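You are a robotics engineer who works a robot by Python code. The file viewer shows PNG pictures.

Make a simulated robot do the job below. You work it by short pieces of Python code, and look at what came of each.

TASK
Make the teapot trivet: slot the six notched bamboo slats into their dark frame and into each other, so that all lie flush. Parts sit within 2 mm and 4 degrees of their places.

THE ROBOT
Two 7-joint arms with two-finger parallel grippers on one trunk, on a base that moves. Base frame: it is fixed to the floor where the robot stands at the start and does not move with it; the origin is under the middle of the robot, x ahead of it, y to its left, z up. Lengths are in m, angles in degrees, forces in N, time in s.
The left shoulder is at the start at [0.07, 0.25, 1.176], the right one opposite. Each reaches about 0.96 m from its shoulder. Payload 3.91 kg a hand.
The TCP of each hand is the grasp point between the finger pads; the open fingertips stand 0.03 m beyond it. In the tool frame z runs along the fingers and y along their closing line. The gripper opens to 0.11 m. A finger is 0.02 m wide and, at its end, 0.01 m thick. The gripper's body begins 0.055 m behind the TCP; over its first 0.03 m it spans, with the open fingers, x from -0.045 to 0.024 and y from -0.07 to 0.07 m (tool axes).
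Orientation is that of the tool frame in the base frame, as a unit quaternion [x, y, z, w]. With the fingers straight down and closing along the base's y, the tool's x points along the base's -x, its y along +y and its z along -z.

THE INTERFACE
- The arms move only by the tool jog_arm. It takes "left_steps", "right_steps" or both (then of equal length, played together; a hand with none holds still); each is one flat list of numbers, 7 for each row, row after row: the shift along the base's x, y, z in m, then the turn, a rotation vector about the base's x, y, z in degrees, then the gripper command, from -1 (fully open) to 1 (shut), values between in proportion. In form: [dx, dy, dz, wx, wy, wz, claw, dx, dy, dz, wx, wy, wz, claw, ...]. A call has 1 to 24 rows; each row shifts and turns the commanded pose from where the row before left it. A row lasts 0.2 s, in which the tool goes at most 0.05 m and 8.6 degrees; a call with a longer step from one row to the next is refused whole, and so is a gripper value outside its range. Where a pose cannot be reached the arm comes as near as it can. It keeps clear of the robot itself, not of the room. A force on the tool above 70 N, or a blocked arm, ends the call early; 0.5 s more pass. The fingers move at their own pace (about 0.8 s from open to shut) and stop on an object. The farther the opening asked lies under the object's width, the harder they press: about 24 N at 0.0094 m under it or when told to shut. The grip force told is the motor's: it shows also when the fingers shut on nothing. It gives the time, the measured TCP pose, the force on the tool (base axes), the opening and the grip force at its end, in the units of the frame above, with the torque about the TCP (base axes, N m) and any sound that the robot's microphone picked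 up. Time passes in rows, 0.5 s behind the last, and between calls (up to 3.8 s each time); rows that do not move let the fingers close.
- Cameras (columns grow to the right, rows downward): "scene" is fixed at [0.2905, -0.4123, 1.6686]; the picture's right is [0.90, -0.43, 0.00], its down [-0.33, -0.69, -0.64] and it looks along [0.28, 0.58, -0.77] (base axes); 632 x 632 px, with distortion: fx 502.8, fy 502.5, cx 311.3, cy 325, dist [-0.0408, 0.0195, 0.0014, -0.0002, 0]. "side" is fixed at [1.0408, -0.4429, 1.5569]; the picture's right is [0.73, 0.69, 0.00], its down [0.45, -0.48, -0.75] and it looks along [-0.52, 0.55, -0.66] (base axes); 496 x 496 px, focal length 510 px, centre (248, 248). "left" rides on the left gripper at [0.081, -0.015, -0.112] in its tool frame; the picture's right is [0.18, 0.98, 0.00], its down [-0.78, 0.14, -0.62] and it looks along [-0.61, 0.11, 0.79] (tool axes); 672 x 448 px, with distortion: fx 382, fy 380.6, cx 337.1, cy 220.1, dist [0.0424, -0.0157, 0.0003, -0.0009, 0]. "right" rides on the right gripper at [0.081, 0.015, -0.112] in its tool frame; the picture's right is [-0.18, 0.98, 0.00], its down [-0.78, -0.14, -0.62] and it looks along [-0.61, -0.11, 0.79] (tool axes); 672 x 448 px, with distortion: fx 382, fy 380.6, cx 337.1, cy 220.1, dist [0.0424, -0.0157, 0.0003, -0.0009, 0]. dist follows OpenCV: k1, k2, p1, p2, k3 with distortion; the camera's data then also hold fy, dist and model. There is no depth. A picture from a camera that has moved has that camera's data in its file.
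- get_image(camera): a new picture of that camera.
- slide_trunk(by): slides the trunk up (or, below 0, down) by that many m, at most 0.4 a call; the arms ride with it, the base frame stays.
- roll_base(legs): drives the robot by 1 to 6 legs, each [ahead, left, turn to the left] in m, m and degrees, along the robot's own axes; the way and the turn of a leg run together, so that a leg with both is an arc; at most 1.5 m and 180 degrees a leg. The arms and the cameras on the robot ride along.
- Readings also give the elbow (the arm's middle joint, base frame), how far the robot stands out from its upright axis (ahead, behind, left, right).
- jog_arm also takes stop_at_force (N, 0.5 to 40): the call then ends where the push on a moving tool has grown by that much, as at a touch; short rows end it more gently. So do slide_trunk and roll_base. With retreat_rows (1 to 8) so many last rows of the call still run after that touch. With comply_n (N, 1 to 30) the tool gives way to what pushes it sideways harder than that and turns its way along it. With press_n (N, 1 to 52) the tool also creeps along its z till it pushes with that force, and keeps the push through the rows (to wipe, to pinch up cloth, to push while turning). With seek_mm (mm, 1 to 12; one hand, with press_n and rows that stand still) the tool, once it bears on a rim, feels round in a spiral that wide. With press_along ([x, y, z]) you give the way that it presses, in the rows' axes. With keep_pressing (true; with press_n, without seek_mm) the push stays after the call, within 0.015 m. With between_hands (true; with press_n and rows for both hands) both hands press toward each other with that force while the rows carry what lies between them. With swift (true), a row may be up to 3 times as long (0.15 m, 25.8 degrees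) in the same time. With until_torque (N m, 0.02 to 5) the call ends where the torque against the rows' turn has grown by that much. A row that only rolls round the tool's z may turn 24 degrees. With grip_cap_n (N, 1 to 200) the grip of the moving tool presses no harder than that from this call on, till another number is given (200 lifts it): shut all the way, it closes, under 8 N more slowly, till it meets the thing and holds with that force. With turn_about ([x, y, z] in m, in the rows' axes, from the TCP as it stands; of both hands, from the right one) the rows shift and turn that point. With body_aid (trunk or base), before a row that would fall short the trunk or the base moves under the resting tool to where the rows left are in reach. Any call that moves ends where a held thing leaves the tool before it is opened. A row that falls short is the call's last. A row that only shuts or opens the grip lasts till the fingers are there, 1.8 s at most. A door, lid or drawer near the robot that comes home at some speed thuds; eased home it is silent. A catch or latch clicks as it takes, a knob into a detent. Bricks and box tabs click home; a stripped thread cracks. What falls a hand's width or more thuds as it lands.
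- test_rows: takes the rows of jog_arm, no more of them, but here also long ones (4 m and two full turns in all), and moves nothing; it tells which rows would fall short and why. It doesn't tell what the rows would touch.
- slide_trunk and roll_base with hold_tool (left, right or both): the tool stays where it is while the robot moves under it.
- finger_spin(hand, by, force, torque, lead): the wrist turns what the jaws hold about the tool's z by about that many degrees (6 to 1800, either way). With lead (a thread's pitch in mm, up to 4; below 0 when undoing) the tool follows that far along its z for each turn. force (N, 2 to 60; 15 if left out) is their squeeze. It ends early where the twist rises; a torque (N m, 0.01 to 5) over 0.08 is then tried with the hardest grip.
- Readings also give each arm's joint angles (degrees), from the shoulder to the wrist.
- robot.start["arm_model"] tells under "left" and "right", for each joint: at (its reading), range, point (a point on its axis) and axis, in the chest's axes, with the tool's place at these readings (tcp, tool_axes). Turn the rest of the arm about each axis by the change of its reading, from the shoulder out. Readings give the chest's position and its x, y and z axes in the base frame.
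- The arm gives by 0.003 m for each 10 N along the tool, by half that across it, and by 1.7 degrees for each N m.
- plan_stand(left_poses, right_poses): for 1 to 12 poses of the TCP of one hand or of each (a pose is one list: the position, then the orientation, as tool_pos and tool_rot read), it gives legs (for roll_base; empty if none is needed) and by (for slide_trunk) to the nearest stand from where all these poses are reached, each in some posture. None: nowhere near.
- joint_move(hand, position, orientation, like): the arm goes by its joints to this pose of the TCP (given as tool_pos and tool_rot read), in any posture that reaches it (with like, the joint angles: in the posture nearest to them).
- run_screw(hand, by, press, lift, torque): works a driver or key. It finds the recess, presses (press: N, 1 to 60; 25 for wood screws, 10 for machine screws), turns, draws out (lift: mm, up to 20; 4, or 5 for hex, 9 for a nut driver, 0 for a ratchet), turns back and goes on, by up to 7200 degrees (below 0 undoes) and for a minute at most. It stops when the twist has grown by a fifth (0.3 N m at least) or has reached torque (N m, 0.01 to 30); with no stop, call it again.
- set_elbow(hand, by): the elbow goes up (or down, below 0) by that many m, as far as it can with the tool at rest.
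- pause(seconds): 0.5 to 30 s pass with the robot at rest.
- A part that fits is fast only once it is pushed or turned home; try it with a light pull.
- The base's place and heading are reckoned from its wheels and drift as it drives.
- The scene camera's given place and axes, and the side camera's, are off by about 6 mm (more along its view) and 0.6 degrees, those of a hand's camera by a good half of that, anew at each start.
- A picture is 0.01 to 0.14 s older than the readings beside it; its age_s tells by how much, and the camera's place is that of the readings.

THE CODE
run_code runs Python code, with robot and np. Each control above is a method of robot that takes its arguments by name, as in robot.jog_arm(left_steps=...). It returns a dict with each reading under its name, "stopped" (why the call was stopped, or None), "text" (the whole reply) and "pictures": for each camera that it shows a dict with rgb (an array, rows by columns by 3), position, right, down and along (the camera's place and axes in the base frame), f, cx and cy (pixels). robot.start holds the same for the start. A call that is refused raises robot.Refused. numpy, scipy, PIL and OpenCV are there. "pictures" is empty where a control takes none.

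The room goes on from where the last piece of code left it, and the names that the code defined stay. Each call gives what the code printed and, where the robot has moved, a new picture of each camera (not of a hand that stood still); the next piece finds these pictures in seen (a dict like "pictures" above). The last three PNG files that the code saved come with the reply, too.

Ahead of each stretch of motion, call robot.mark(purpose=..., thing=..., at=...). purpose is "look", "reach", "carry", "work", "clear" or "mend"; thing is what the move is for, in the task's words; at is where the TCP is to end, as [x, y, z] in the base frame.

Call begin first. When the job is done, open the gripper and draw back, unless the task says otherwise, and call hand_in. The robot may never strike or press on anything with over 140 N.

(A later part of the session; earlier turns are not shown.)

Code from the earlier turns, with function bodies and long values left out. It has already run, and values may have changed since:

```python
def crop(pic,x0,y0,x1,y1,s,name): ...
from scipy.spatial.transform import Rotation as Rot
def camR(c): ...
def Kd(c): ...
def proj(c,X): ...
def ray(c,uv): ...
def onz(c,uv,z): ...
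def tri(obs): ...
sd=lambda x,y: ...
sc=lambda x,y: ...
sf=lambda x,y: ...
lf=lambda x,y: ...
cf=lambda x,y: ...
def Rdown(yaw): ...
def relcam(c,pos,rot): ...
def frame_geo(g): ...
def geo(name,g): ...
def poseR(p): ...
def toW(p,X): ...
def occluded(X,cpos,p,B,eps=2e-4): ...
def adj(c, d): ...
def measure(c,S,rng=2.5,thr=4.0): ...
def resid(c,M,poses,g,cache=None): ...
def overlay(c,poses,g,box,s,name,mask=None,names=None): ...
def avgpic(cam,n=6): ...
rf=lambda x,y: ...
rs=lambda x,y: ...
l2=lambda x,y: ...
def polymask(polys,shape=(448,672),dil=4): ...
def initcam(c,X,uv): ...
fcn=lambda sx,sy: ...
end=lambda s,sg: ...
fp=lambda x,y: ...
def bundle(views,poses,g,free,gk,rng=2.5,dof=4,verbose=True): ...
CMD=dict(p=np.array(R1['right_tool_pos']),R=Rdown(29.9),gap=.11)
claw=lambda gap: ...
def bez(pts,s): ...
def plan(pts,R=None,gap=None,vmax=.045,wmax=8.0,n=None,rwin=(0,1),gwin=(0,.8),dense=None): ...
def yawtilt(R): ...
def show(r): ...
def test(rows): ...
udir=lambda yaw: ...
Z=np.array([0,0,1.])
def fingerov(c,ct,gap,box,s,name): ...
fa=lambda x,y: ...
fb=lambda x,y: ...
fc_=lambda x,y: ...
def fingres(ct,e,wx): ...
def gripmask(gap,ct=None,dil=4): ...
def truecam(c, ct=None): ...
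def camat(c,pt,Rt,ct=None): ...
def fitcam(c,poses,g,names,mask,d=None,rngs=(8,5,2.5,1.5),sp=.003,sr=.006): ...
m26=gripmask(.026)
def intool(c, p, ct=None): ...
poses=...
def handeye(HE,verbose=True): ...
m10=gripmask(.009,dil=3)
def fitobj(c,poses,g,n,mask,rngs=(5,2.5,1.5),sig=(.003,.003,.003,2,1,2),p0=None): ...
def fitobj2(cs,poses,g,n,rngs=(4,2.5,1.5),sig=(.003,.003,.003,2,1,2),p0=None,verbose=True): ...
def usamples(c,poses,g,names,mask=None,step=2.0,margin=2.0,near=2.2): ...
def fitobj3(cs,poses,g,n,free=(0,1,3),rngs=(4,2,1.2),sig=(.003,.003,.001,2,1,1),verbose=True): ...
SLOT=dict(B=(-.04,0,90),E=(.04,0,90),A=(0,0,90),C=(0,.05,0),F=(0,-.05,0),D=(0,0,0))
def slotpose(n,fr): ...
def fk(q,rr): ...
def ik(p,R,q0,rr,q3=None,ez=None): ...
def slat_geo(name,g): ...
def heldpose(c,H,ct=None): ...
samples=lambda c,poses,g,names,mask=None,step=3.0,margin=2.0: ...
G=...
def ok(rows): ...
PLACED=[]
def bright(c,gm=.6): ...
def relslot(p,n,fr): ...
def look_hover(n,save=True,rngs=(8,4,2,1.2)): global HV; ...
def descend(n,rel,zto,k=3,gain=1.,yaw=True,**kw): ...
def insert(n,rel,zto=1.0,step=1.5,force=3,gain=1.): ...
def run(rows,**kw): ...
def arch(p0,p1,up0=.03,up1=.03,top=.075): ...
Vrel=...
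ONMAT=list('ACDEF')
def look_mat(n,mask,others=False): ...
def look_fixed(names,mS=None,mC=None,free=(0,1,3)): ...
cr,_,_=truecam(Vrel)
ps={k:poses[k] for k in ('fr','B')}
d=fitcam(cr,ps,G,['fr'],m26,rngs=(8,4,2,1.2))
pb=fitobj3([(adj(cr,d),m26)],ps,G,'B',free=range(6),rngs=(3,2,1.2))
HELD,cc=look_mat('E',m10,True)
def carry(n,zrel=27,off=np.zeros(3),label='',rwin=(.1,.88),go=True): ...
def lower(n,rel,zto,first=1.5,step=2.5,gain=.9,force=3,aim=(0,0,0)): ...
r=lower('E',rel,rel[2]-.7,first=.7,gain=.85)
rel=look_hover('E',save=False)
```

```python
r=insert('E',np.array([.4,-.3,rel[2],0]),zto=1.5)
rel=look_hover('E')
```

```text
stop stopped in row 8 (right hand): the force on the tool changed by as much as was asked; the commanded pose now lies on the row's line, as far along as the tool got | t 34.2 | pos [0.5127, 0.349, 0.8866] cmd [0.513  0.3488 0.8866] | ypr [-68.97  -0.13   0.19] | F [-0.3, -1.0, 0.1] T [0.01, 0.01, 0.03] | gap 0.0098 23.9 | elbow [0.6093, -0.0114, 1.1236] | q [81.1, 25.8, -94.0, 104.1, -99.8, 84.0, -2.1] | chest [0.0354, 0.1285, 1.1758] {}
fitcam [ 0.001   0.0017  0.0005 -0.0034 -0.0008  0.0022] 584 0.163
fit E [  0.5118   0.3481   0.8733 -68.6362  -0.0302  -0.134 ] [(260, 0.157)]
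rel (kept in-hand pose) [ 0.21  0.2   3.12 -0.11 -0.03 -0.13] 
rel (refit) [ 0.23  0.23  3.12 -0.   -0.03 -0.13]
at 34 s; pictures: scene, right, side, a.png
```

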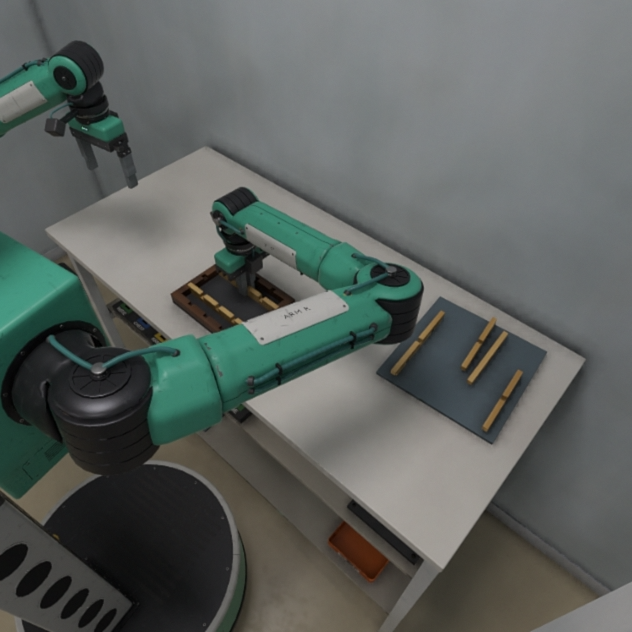

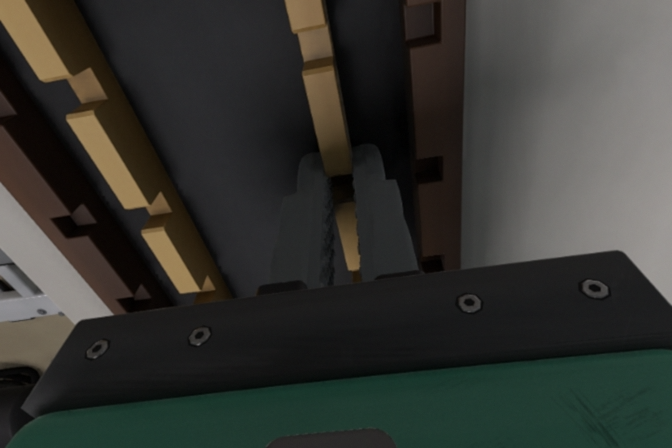

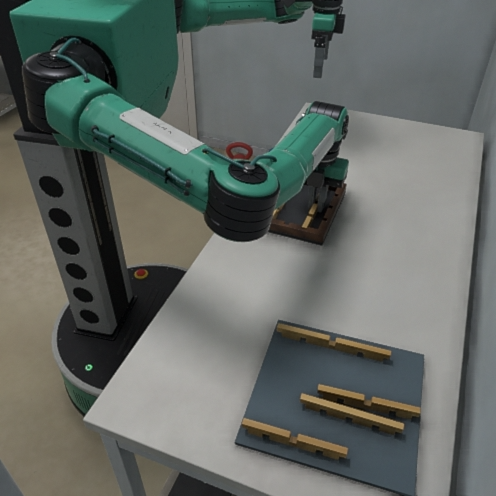

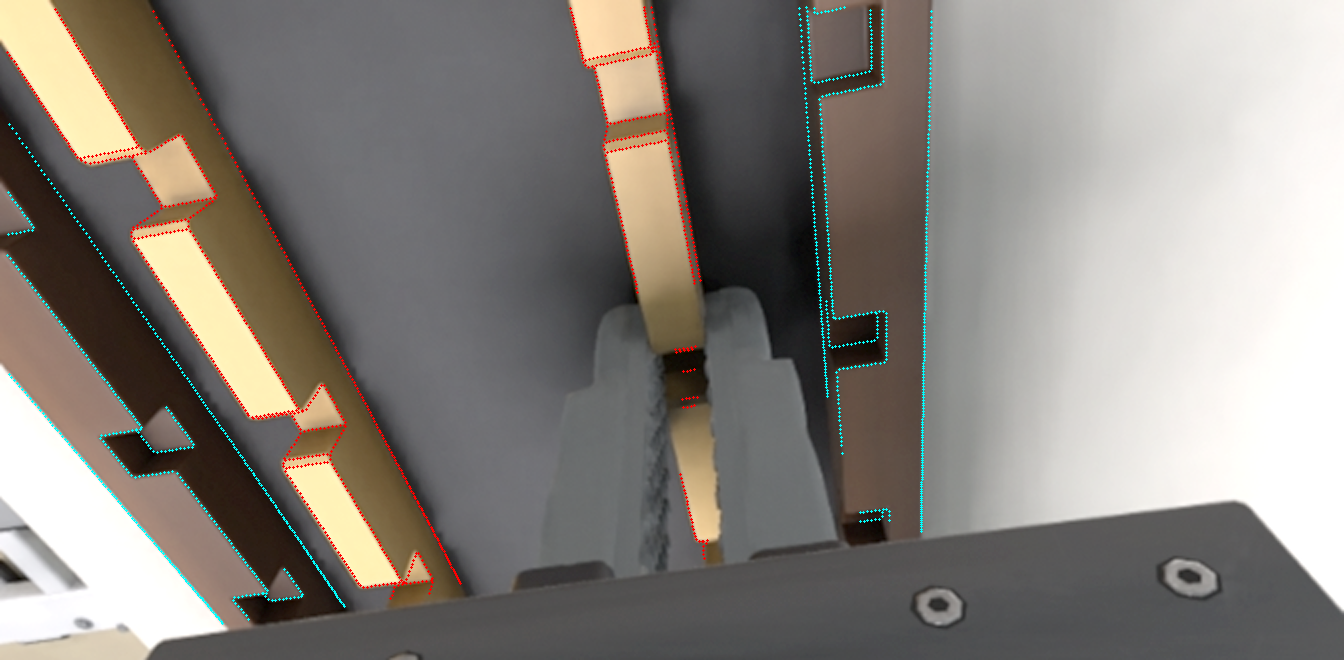

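```python
poses['E']=HV['ps']['E'].copy();poses['E'][4:]=0;PLACED.append('E')
for k in ONMAT: poses[k][3]-=180
SLOT.update(F=(0,-.05,-180),C=(0,.05,-180),D=(0,0,-180))
def goto_pick(n,prev,label,gap=.026,relgap=.026,dz=0,along=0,side=0,off=np.array([.0005,-.0015,0])):
    p=poses[n];gp=p[:3]+Z*(.0145+dz)+off+udir(p[3])*along+udir(p[3]+90)*side
    rows=plan(None,Rdown(p[3]),gap,dense=arch(CMD['p'],gp,.03,max(.004,.03-dz),.07),rwin=(.06,.85));rows[:,6]=claw(gap);rows[:4,6]=claw(relgap)
    rows=np.r_[rows,[[0,0,0,0,0,0,claw(gap)]]];print(len(rows))
    if ok(rows):
        robot.mark(purpose='clear',thing=prev,at=list(map(float,CMD['p'])))
        run([[0,0,0,0,0,0,claw(relgap)]])
        robot.mark(purpose='reach',thing=label,at=list(map(float,gp-Z*dz)))
        return run(rows)
r=goto_pick('F','second long slat','first short slat with mixed notches')
H,cc=look_mat('F',m26)
psf=look_fixed(['fr','B','E'],free=(0,1,2,3,5))
```

```text
19
every row is in reach
stop None | t 34.7 | pos [0.5128, 0.3492, 0.8868] cmd [0.513  0.3488 0.8866] | ypr [-68.97  -0.19   0.28] | F [-0.8, -0.3, -0.1] T [0.0, 0.01, -0.01] | gap 0.0255 0.0 | elbow [0.6093, -0.0114, 1.1236] | q [81.2, 25.7, -94.0, 104.0, -99.7, 84.1, -2.2] | chest [0.0354, 0.1285, 1.1758] {'left_mean force': [-0.05, 0.08, 0.07], 'right_mean force': [0.24, -0.33, 0.31]}
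EXTRA {'left_mean force': [-0.05, 0.08, 0.07], 'right_mean force': [0.24, -0.33, 0.31]}
stop None | t 39.5 | pos [0.831, -0.128, 0.8858] cmd [ 0.8322 -0.128   0.8853] | ypr [-154.57   -0.2     0.16] | F [-0.2, 0.3, -0.7] T [-0.03, -0.05, -0.01] | gap 0.0255 0.1 | elbow [0.5172, -0.3208, 1.1525] | q [77.7, 73.6, -88.9, 78.4, -91.2, 78.5, 9.3] | chest [0.0351, 0.1259, 1.1775] {}
fitcam [ 0.0021  0.0018 -0.     -0.0003  0.001   0.0008] 764 0.136
in tool [-0.0001  0.0007 -0.0154 -0.0606  0.2192 -0.1849]
fit fr [ 0.4743  0.3336  0.8702 21.3781  0.      0.    ] [(178, 0.111), (257, 0.067)]
fit B [  0.4373   0.319    0.8744 111.4856   0.      -0.2288] [(28, 0.176), (66, 0.153)]
B rel [-0.15 -0.27  4.28  0.11  0.   -0.23]
fit E [  0.5114   0.3486   0.8744 -68.3868   0.       0.263 ] [(21, 0.181), (67, 0.141)]
E rel [-0.36  0.02  4.29  0.24  0.    0.26]
at 39 s; pictures: scene, right, side, a.png, b.png, c.png
```

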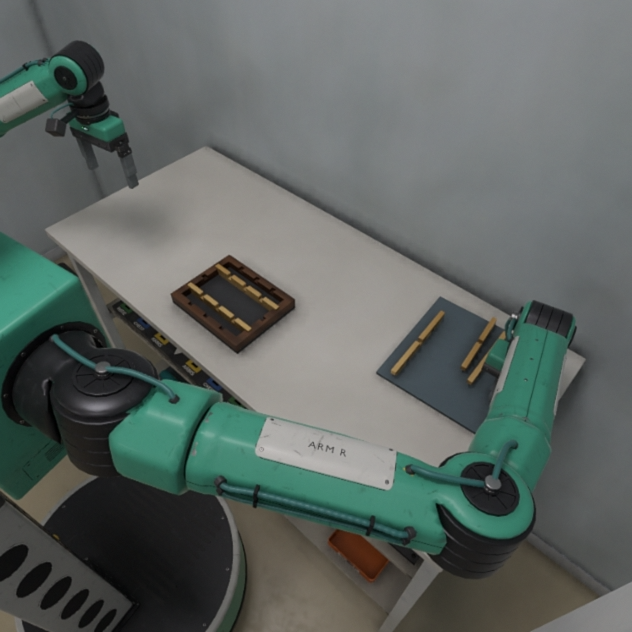

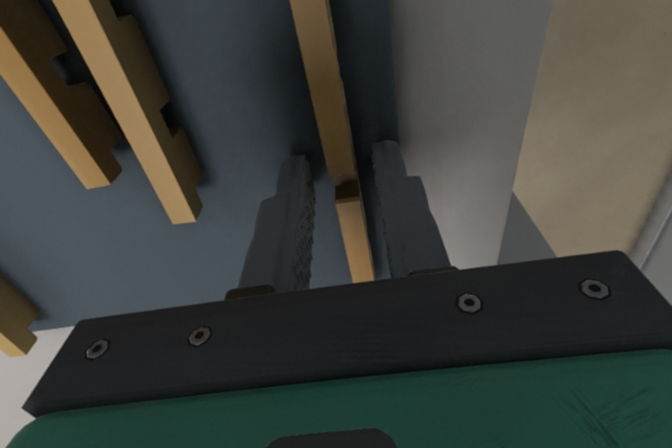

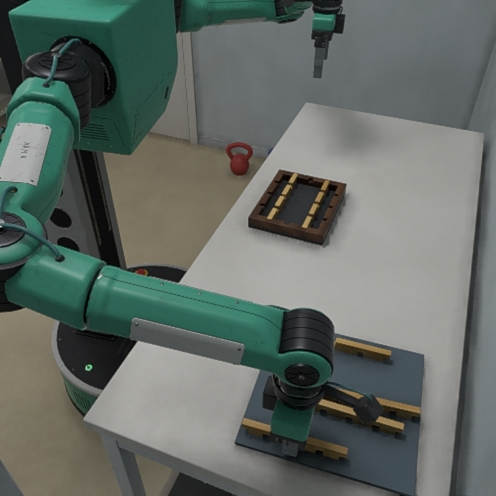

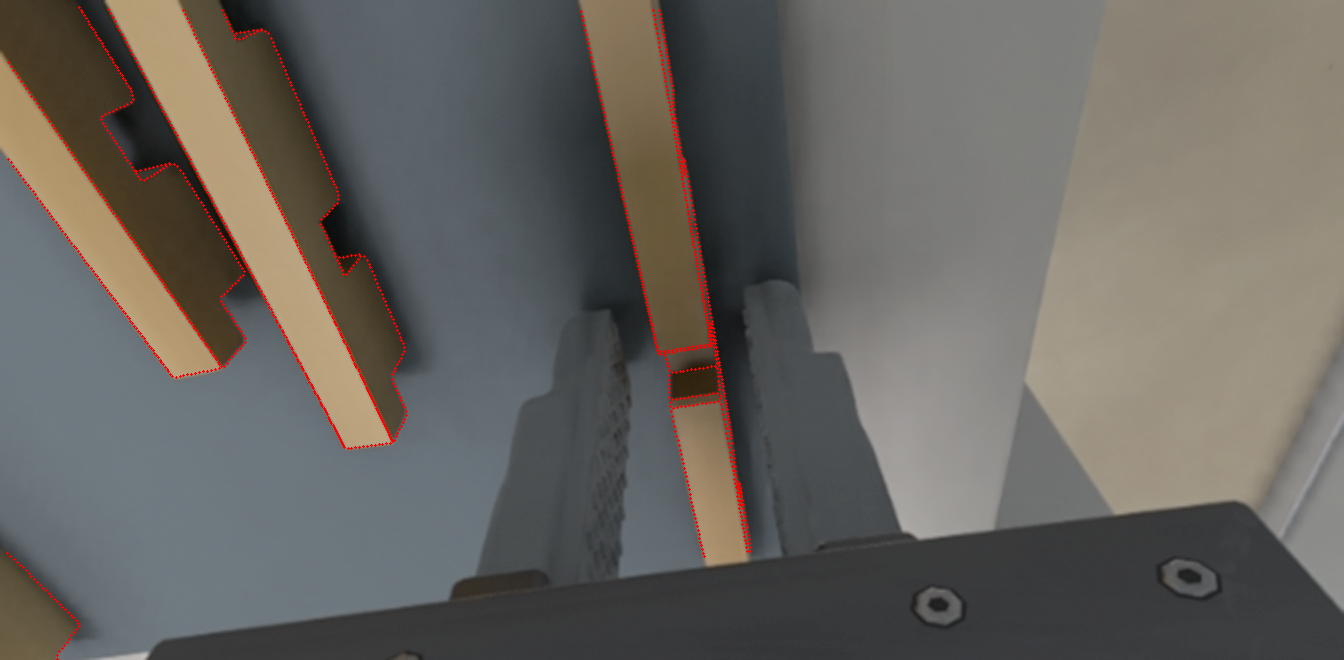

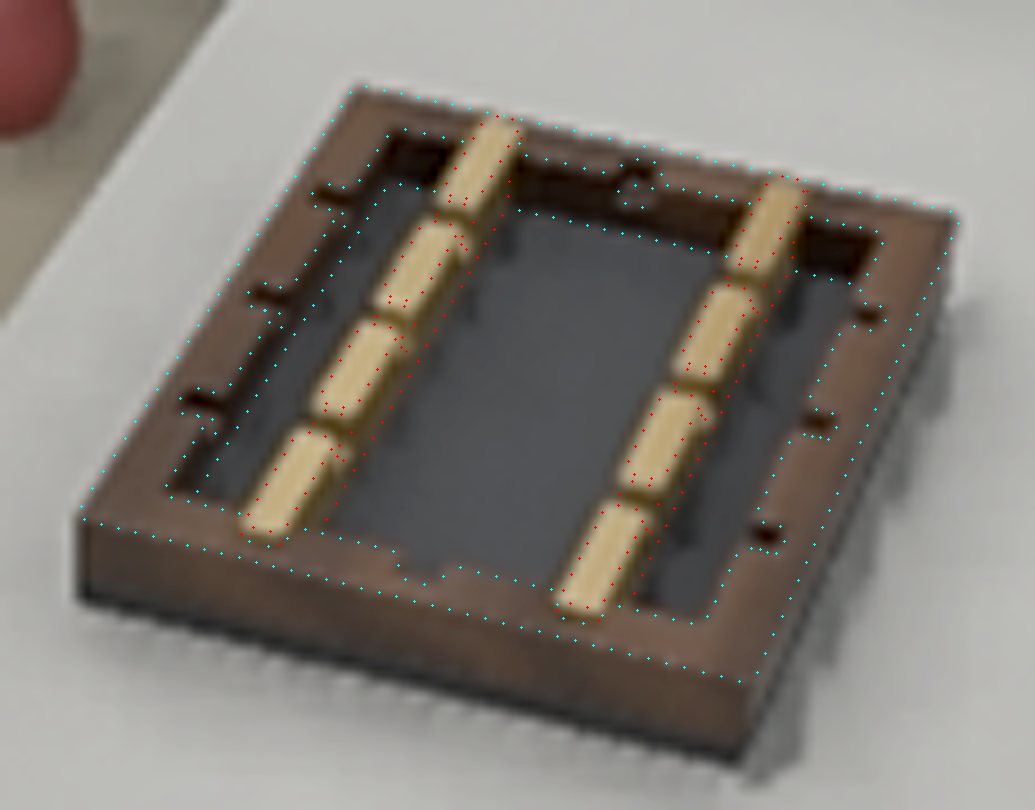

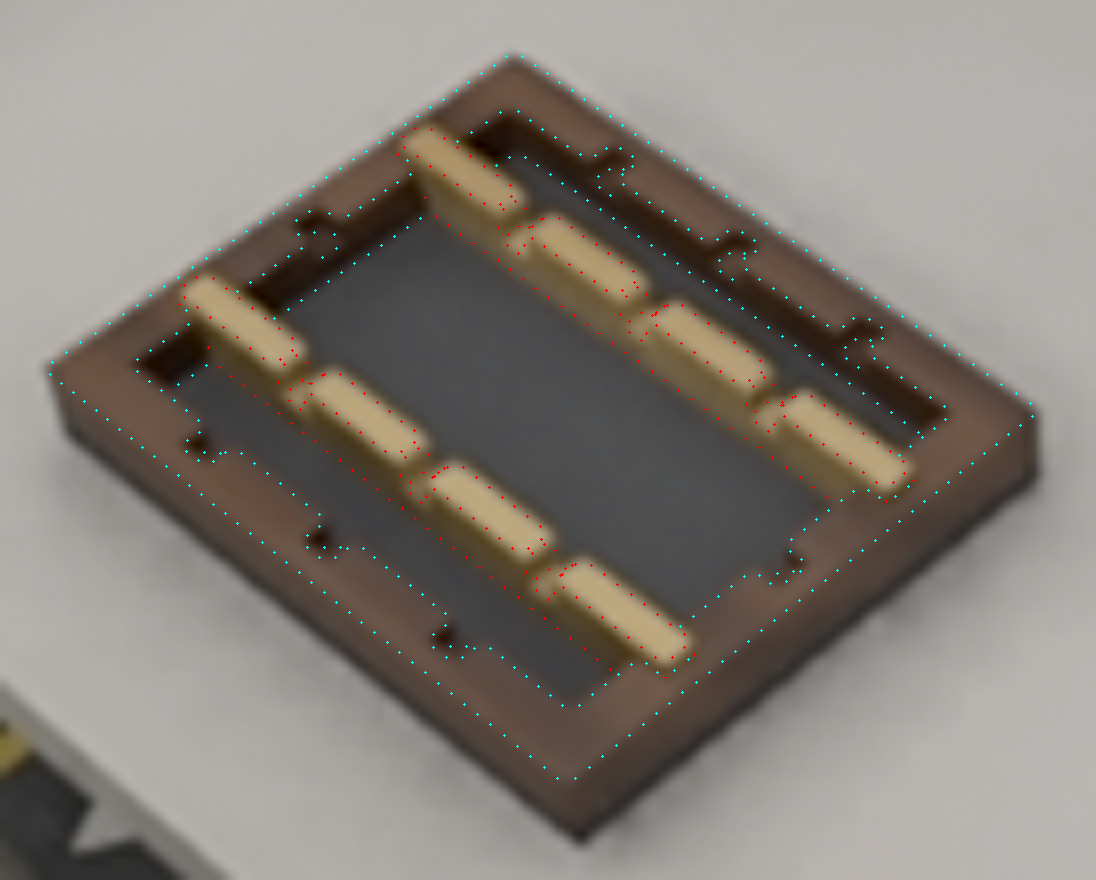

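```python
r=run([[0,0,0,0,0,0,1]])
HELD,cc=look_mat('F',m10,True)
if r['right_finger_gap']>.008 and abs(HELD[0])<.003:
    ONMAT.remove('F')
    r=carry('F',zrel=30,label='first short slat into the long slats and frame')
    rel=look_hover('F')
```

```text
stop None | t 40.0 | pos [0.8299, -0.1274, 0.885] cmd [ 0.8322 -0.128   0.8853] | ypr [-154.57   -0.22    0.05] | F [-0.2, -0.5, 1.0] T [0.02, -0.01, 0.01] | gap 0.0094 24.2 | elbow [0.5172, -0.3208, 1.1525] | q [77.7, 73.6, -88.9, 78.3, -91.1, 78.5, 9.2] | chest [0.0351, 0.1259, 1.1775] {'left_mean force': [0.02, 0.08, 0.06], 'right_mean force': [0.01, -0.02, 0.16]}
EXTRA {'left_mean force': [0.02, 0.08, 0.06], 'right_mean force': [0.01, -0.02, 0.16]}
fitcam [0.0014 0.0028 0.0001 0.0008 0.0003 0.0016] 548 0.141
fit F [   0.8316   -0.1261    0.8708 -154.4773    0.        0.    ] [(206, 0.108)]
in tool [-0.0004 -0.0001 -0.015  -0.0435  0.2968 -0.1448]
17
every row is in reach
stop None | t 44.3 | pos [0.4931, 0.2853, 0.9156] cmd [0.4921 0.2869 0.9151] | ypr [-158.57   -0.36   -0.05] | F [0.3, -0.4, -1.4] T [0.04, 0.0, -0.02] | gap 0.0094 23.9 | elbow [0.6156, -0.0671, 1.1281] | q [81.6, 33.9, -91.3, 116.4, -99.0, 87.3, 91.3] | chest [0.0343, 0.1281, 1.1759] {}
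fitcam [ 0.0011 -0.0003 -0.0001 -0.0014  0.001   0.0022] 625 0.159
fit F [   0.4937    0.2858    0.902  -158.5668   -0.01     -0.2518] [(211, 0.115)]
rel (kept in-hand pose) [-0.69  1.75 31.88  0.07 -0.01 -0.25] 
rel (refit) [-0.69  1.74 31.88  0.07 -0.01 -0.25]
at 44 s; pictures: scene, right, side, a.png
```

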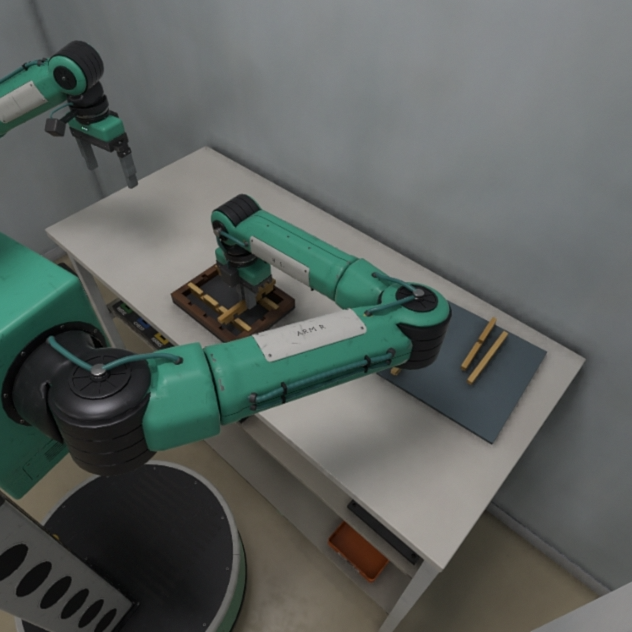

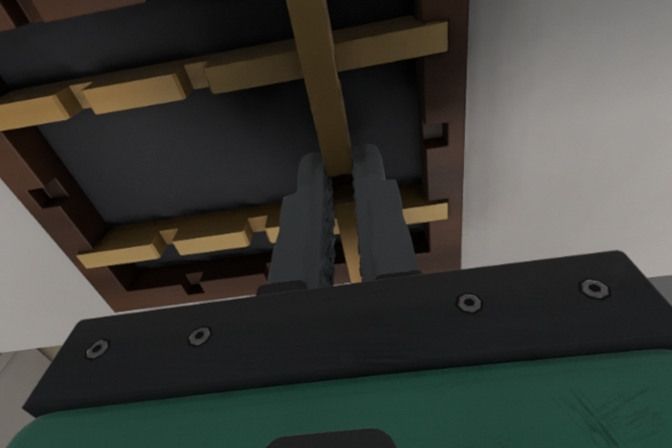

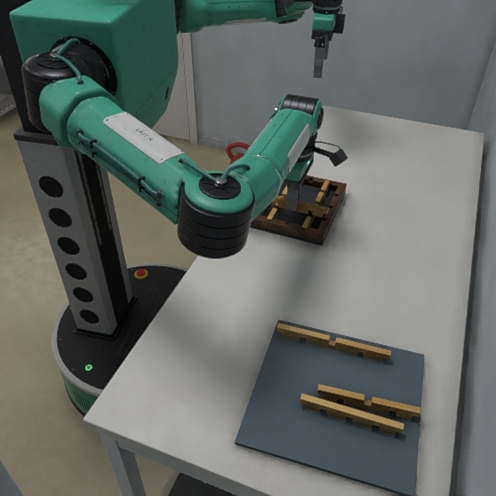

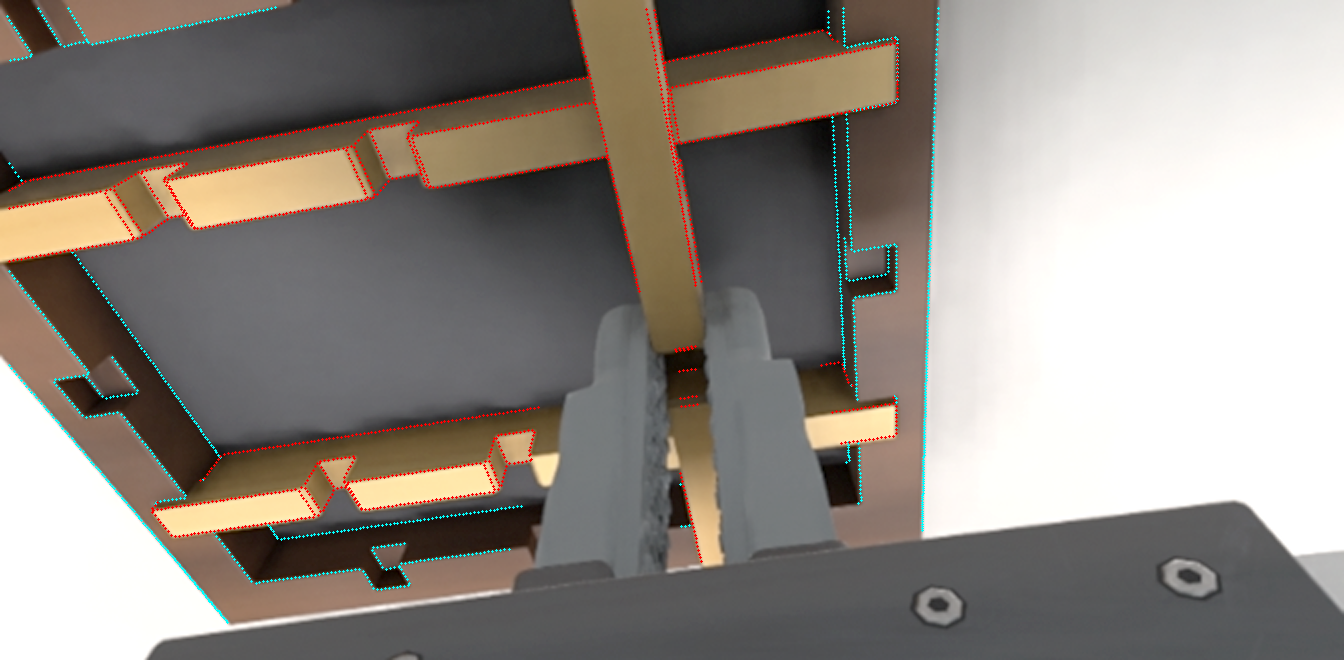

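```python
def inframe(p):
    fr=poses['fr'];q=poseR(fr).T@(p[:3]-fr[:3])*1e3;return np.r_[q,(p[3]-fr[3]+45)%90-45,p[4:]].round(2)
def refit_placed(free=(0,1,2,3),keep=True,mask=None):
    for k in PLACED:
        p=fitobj3([(HV['cc'],HV['mask'] if mask is None else mask)],HV['ps'],G,k,free=free,rngs=(3,2,1.2),verbose=False);print(k,inframe(p))
        if keep: poses[k]=p
refit_placed()
r=lower('F',rel,16.5,first=2.5,gain=.8,aim=(-.35,0,0))
rel=look_hover('F',save=False)
```

```text
B [-39.71   0.09   3.17  -0.08   0.     0.  ]
E [40.31  0.21  3.18 -0.    0.    0.  ]
stop None | t 46.0 | pos [0.4903, 0.2859, 0.9013] cmd [0.4914 0.2881 0.8998] | ypr [-158.57   -0.36   -0.05] | F [0.3, 0.8, -0.5] T [0.02, 0.0, 0.01] | gap 0.0094 24.1 | elbow [0.6126, -0.0672, 1.1141] | q [80.3, 33.5, -92.2, 116.0, -100.7, 86.4, 91.4] | chest [0.0343, 0.1282, 1.1759] {}
fitcam [ 0.0006  0.0002  0.0001 -0.0021  0.0009 -0.0007] 563 0.156
fit F [   0.4917    0.2869    0.8866 -158.5821   -0.0884   -0.246 ] [(210, 0.1)]
rel (kept in-hand pose) [ 0.85  0.01 16.41  0.07 -0.09 -0.25] 
rel (refit) [ 0.84 -0.06 16.41  0.05 -0.09 -0.25]
at 46 s; pictures: scene, right, side
```

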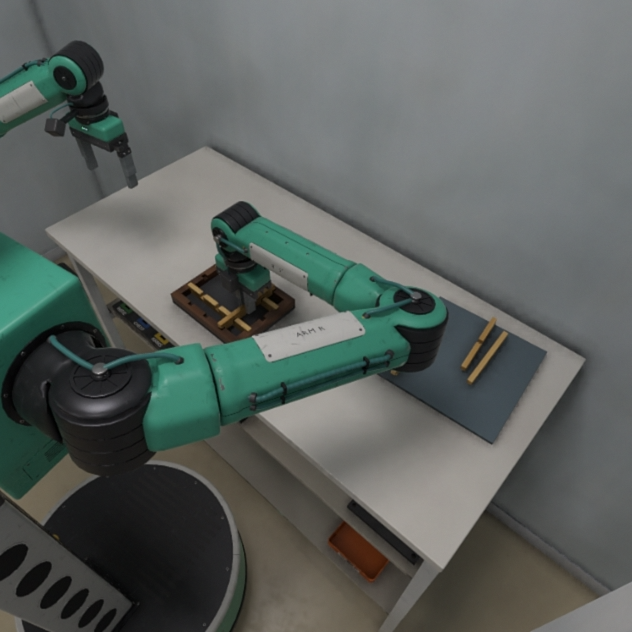

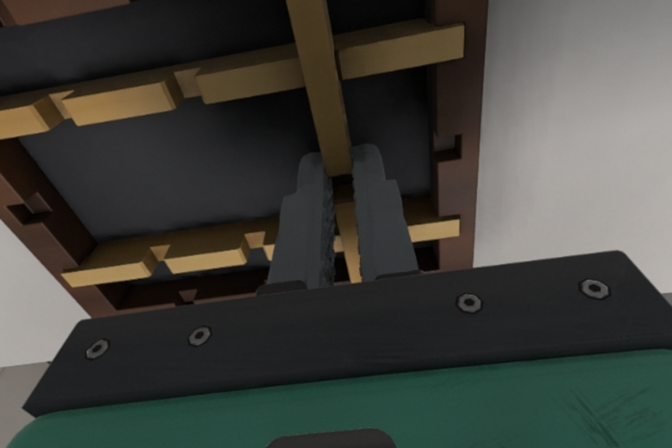

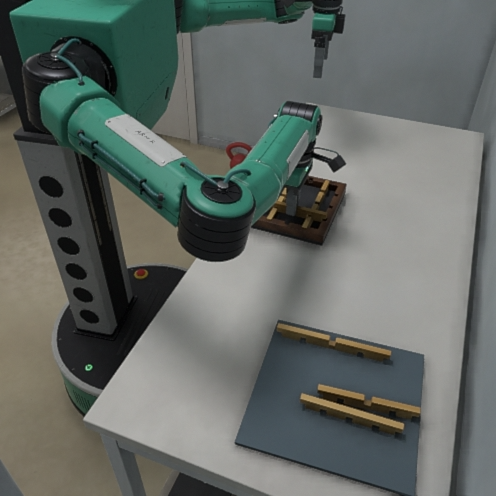

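```python
r=insert('F',np.array([1.0,0,rel[2],0]),zto=1.5,force=5)
rel=look_hover('F')
refit_placed()
```

```text
stop stopped in row 11 (right hand): the force on the tool changed by as much as was asked; the commanded pose now lies on the row's line, as far along as the tool got | t 49.0 | pos [0.4917, 0.2875, 0.8887] cmd [0.4923 0.2884 0.8887] | ypr [-158.57   -0.45    0.09] | F [0.5, -0.9, 0.3] T [0.01, 0.01, 0.01] | gap 0.0094 24.0 | elbow [0.6109, -0.0649, 1.1085] | q [79.0, 33.4, -92.7, 115.4, -102.3, 85.7, 91.1] | chest [0.0344, 0.1279, 1.1767] {}
fitcam [ 0.0007  0.0005 -0.0002  0.0022  0.0006  0.0018] 467 0.135
fit F [   0.4925    0.2874    0.874  -158.4703   -0.0979   -0.0821] [(207, 0.115)]
rel (kept in-hand pose) [-0.13 -0.18  3.82  0.12 -0.1  -0.08] 
rel (refit) [-0.13 -0.21  3.82  0.16 -0.1  -0.08]
B [-39.73   0.21   3.29  -0.15   0.     0.  ]
E [40.03  0.42  3.33 -0.19  0.    0.  ]
at 49 s; pictures: scene, right, side, a.png
```

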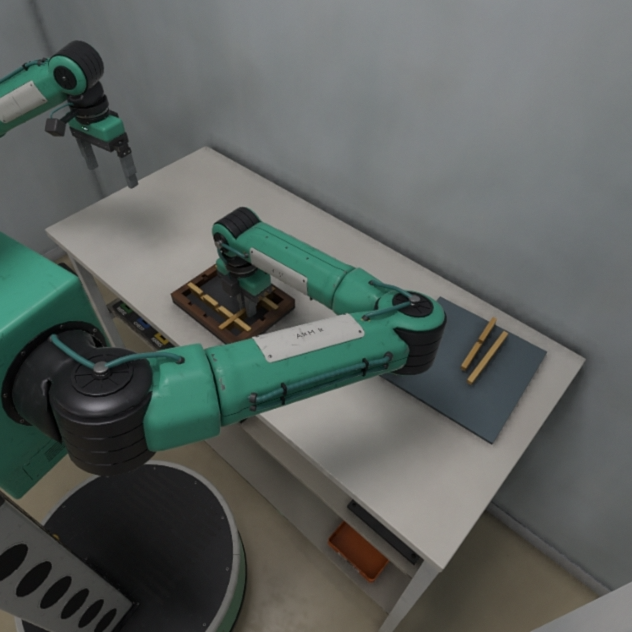

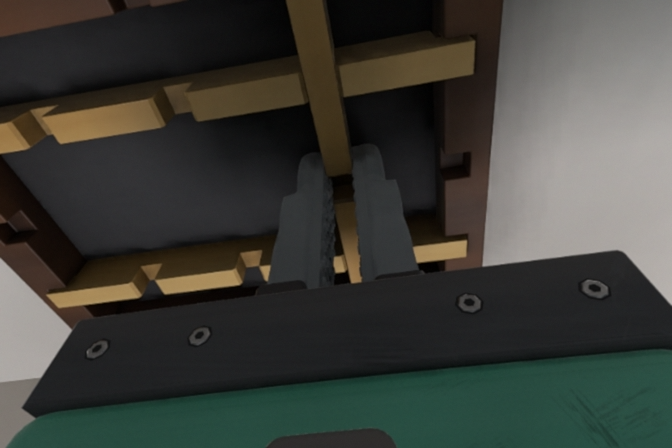

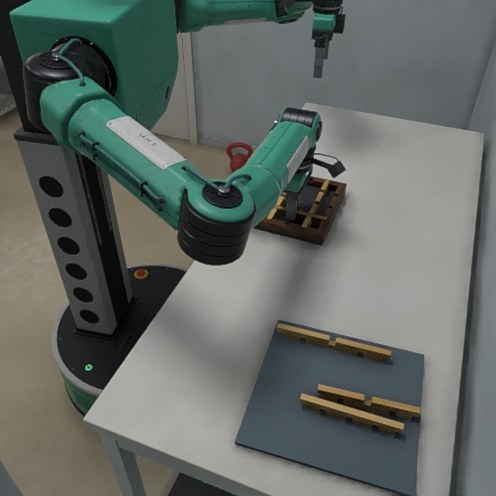

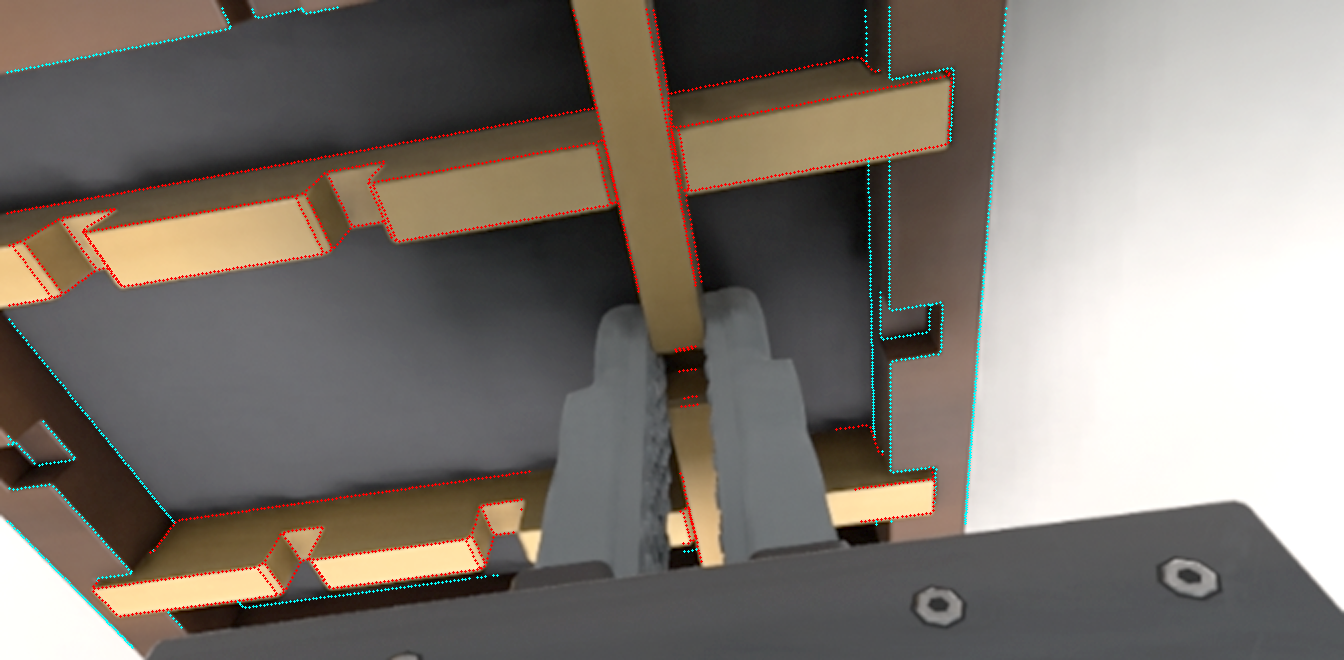

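```python
poses['F']=HV['ps']['F'].copy();poses['F'][4:]=0;PLACED.append('F')
r=goto_pick('C','first short slat','second short slat with mixed notches',gap=.020,relgap=.020,dz=.024,side=-.0007,off=np.array([.0008,-.0018,0]))
m20=gripmask(.020)
H,cc=look_mat('C',m20)
psf=look_fixed(['fr','B','E','F'],free=(0,1,2,3,5))
```

```text
16
every row is in reach
stop None | t 49.6 | pos [0.4922, 0.2888, 0.8866] cmd [0.4923 0.2884 0.8887] | ypr [-158.57   -0.25   -0.07] | F [0.0, -0.8, 0.2] T [0.01, 0.04, 0.0] | gap 0.0206 0.0 | elbow [0.6109, -0.0649, 1.1085] | q [78.9, 33.4, -92.8, 115.3, -102.3, 85.7, 91.0] | chest [0.0344, 0.128, 1.1767] {'left_mean force': [-0.3, 0.22, -0.05], 'right_mean force': [-0.23, 0.18, 0.41]}
EXTRA {'left_mean force': [-0.3, 0.22, -0.05], 'right_mean force': [-0.23, 0.18, 0.41]}
stop None | t 53.7 | pos [0.8747, -0.0005, 0.9103] cmd [ 0.8771 -0.0021  0.9093] | ypr [-152.23   -0.22    0.05] | F [0.8, -0.9, 0.1] T [-0.07, 0.0, 0.0] | gap 0.0206 0.1 | elbow [0.5764, -0.2246, 1.1433] | q [80.9, 57.6, -86.6, 68.0, -92.7, 84.0, 12.4] | chest [0.0366, 0.1276, 1.1771] {}
fitcam [ 0.0012  0.0016 -0.0002 -0.0011  0.0007  0.0029] 498 0.083
in tool [ 0.      0.0007 -0.0405 -0.1421  0.2471  0.0843]
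fit fr [ 0.4743  0.3337  0.8702 21.3903  0.      0.    ] [(174, 0.107), (247, 0.071)]
fit B [  0.4369   0.3193   0.8746 111.2561   0.      -0.1331] [(24, 0.227), (63, 0.162)]
B rel [ 0.24  0.07  4.46 -0.13  0.   -0.13]
fit E [  0.5114   0.3476   0.8744 -68.7253   0.       0.0389] [(20, 0.239), (63, 0.15)]
E rel [ 0.51 -0.36  4.25 -0.12 -0.    0.04]
fit F [   0.4927    0.2869    0.8742 -158.6113    0.       -0.0802] [(60, 0.201), (54, 0.172)]
F rel [-0.08  0.27  4.   -0.    0.   -0.08]
at 54 s; pictures: scene, right, side, a.png, b.png, c.png
```

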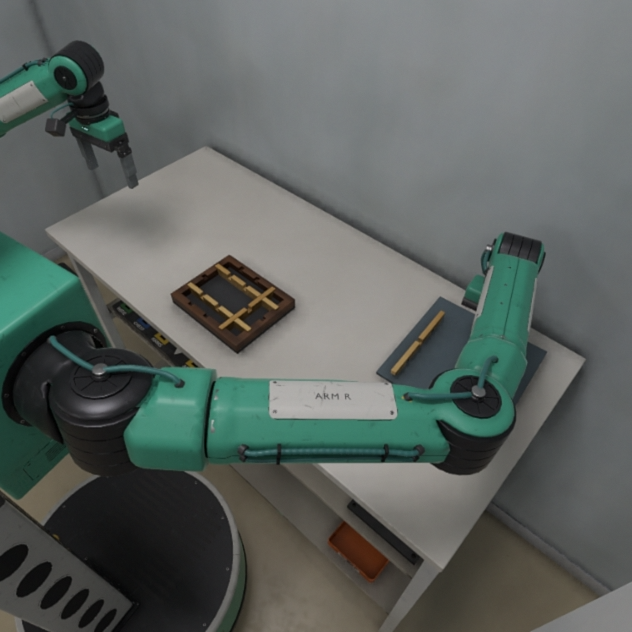

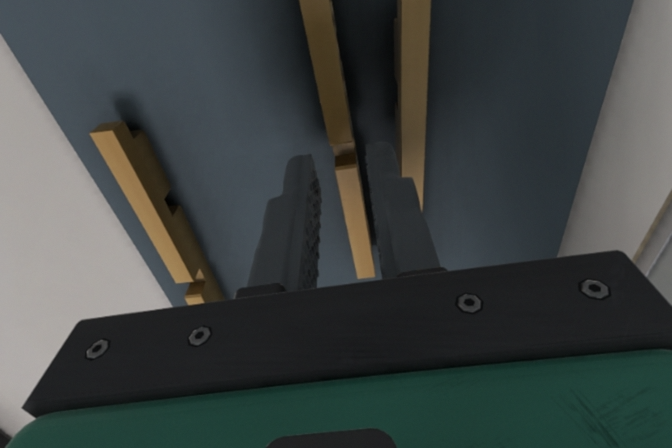

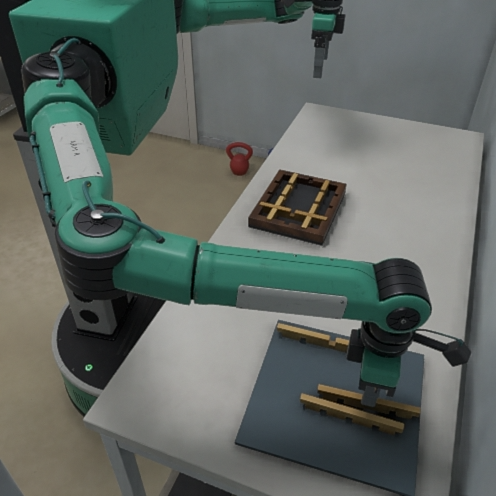

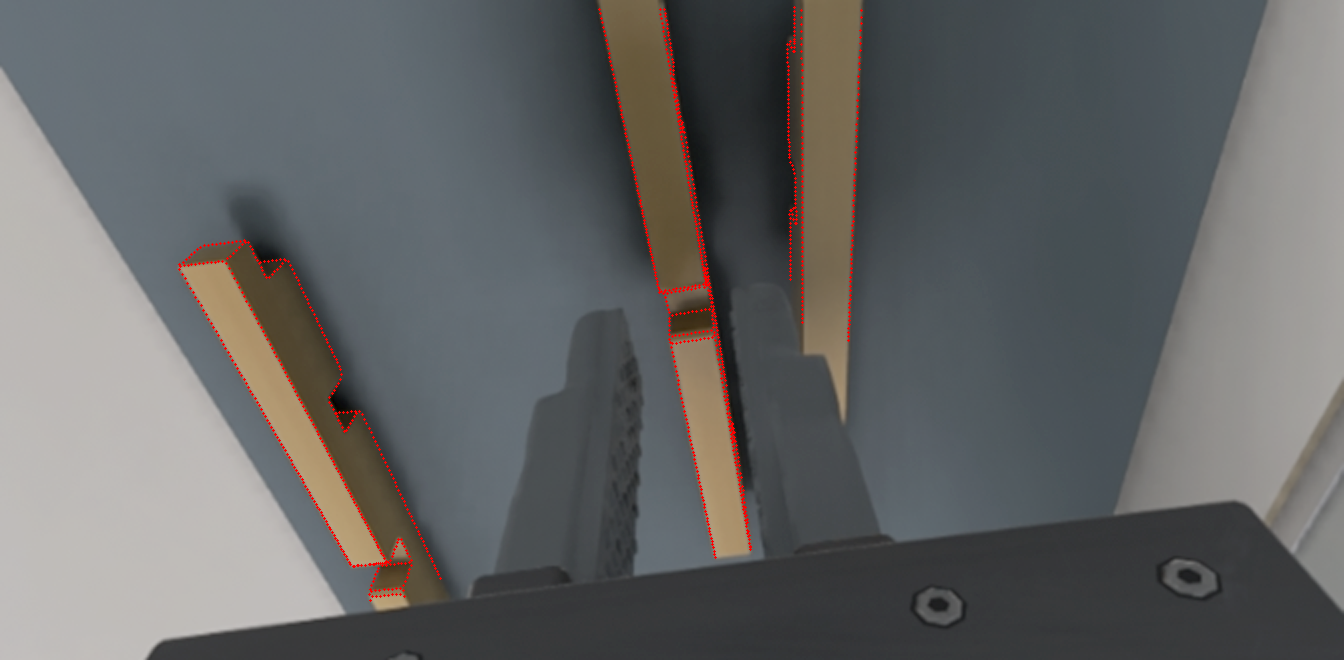

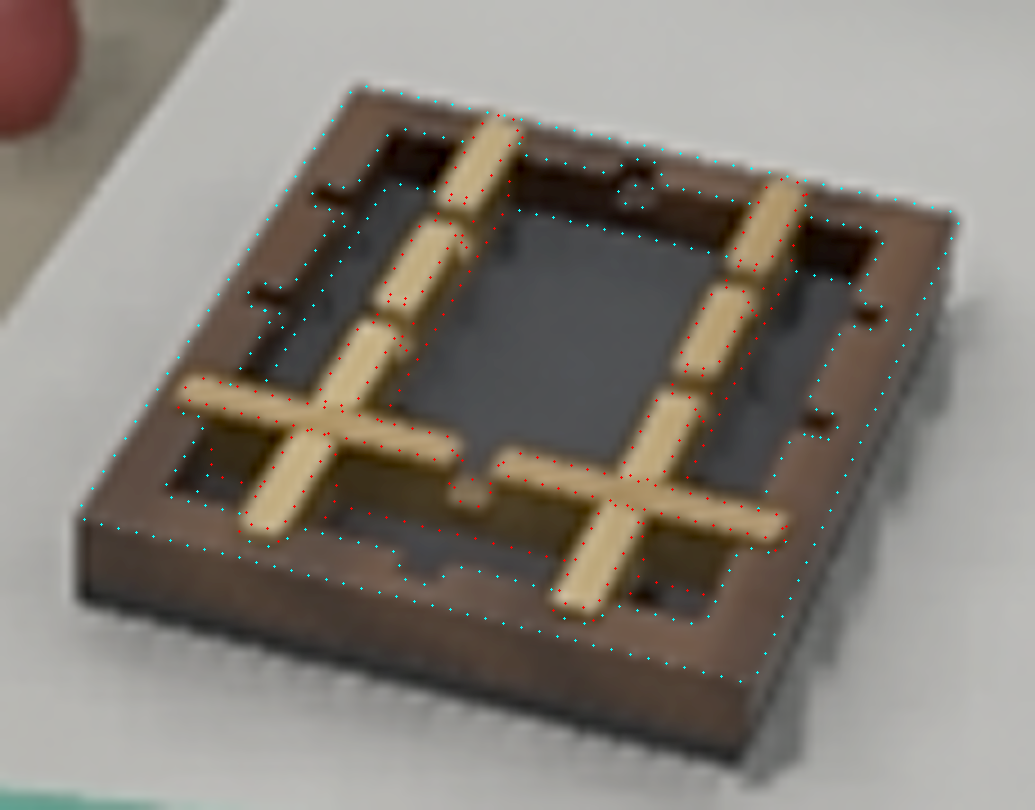

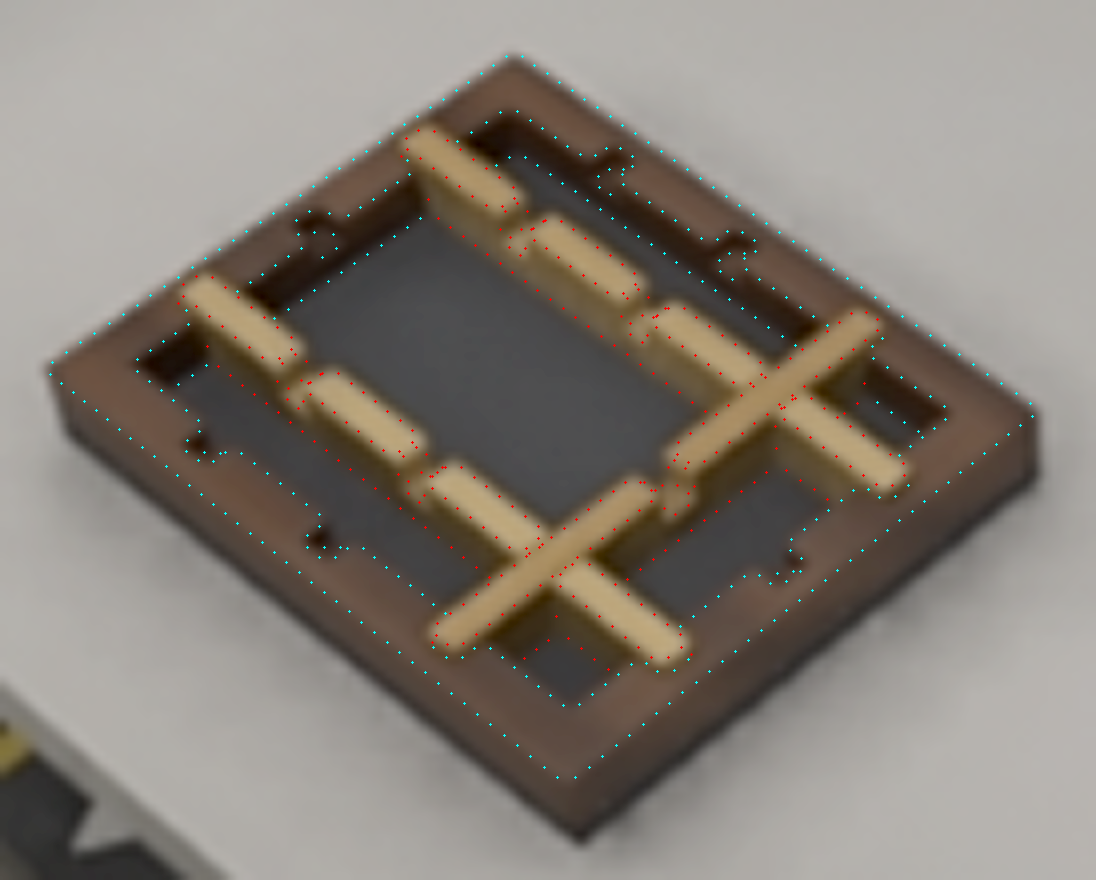

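```python
dv=udir(poses['C'][3]+90)*.0004
r=run([np.r_[dv*.5-Z*.007,0,0,0,claw(.02)],np.r_[dv*.5-Z*.011,0,0,0,claw(.02)],np.r_[-Z*.007,0,0,0,claw(.02)]])
H,cc=look_mat('C',m20)
if abs(H[1])<.002 and not r['stopped']:
    r=run([[0,0,0,0,0,0,1]])
    HELD,cc=look_mat('C',m10,True)
    carry('C',zrel=29,go=False)
```

```text
stop None | t 54.7 | pos [0.8749, -0.003, 0.8845] cmd [ 0.8773 -0.0024  0.8843] | ypr [-152.23   -0.14   -0.08] | F [0.6, 0.6, 0.6] T [-0.01, 0.02, 0.0] | gap 0.0206 0.1 | elbow [0.5786, -0.2231, 1.1343] | q [78.6, 57.1, -86.8, 67.0, -93.0, 81.5, 12.0] | chest [0.0366, 0.1276, 1.1771] {}
fitcam [ 0.001   0.0011 -0.0004  0.0024  0.0017  0.0008] 561 0.117
in tool [-0.0015  0.0001 -0.0136 -0.138   0.3537  0.072 ]
stop None | t 55.3 | pos [0.8763, -0.0032, 0.8844] cmd [ 0.8773 -0.0024  0.8843] | ypr [-152.23   -0.28   -0.17] | F [-1.2, -0.2, 0.0] T [-0.01, 0.01, -0.02] | gap 0.0094 24.9 | elbow [0.579, -0.2231, 1.1336] | q [78.6, 57.0, -86.8, 66.8, -93.0, 81.6, 11.9] | chest [0.0366, 0.1276, 1.177] {'left_mean force': [-0.37, 0.42, 0.18], 'right_mean force': [0.18, -0.17, 0.11]}
EXTRA {'left_mean force': [-0.37, 0.42, 0.18], 'right_mean force': [0.18, -0.17, 0.11]}
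fitcam [ 0.0003  0.0032  0.0008 -0.0111 -0.0056 -0.0004] 387 0.164
fit C [   0.8759   -0.0002    0.8708 -152.3091    0.        0.    ] [(203, 0.147)]
in tool [-0.0004 -0.0003 -0.0153 -0.1113 -0.4921  0.1221]
18
every row is in reach
at 55 s; pictures: scene, right, side, a.png
```

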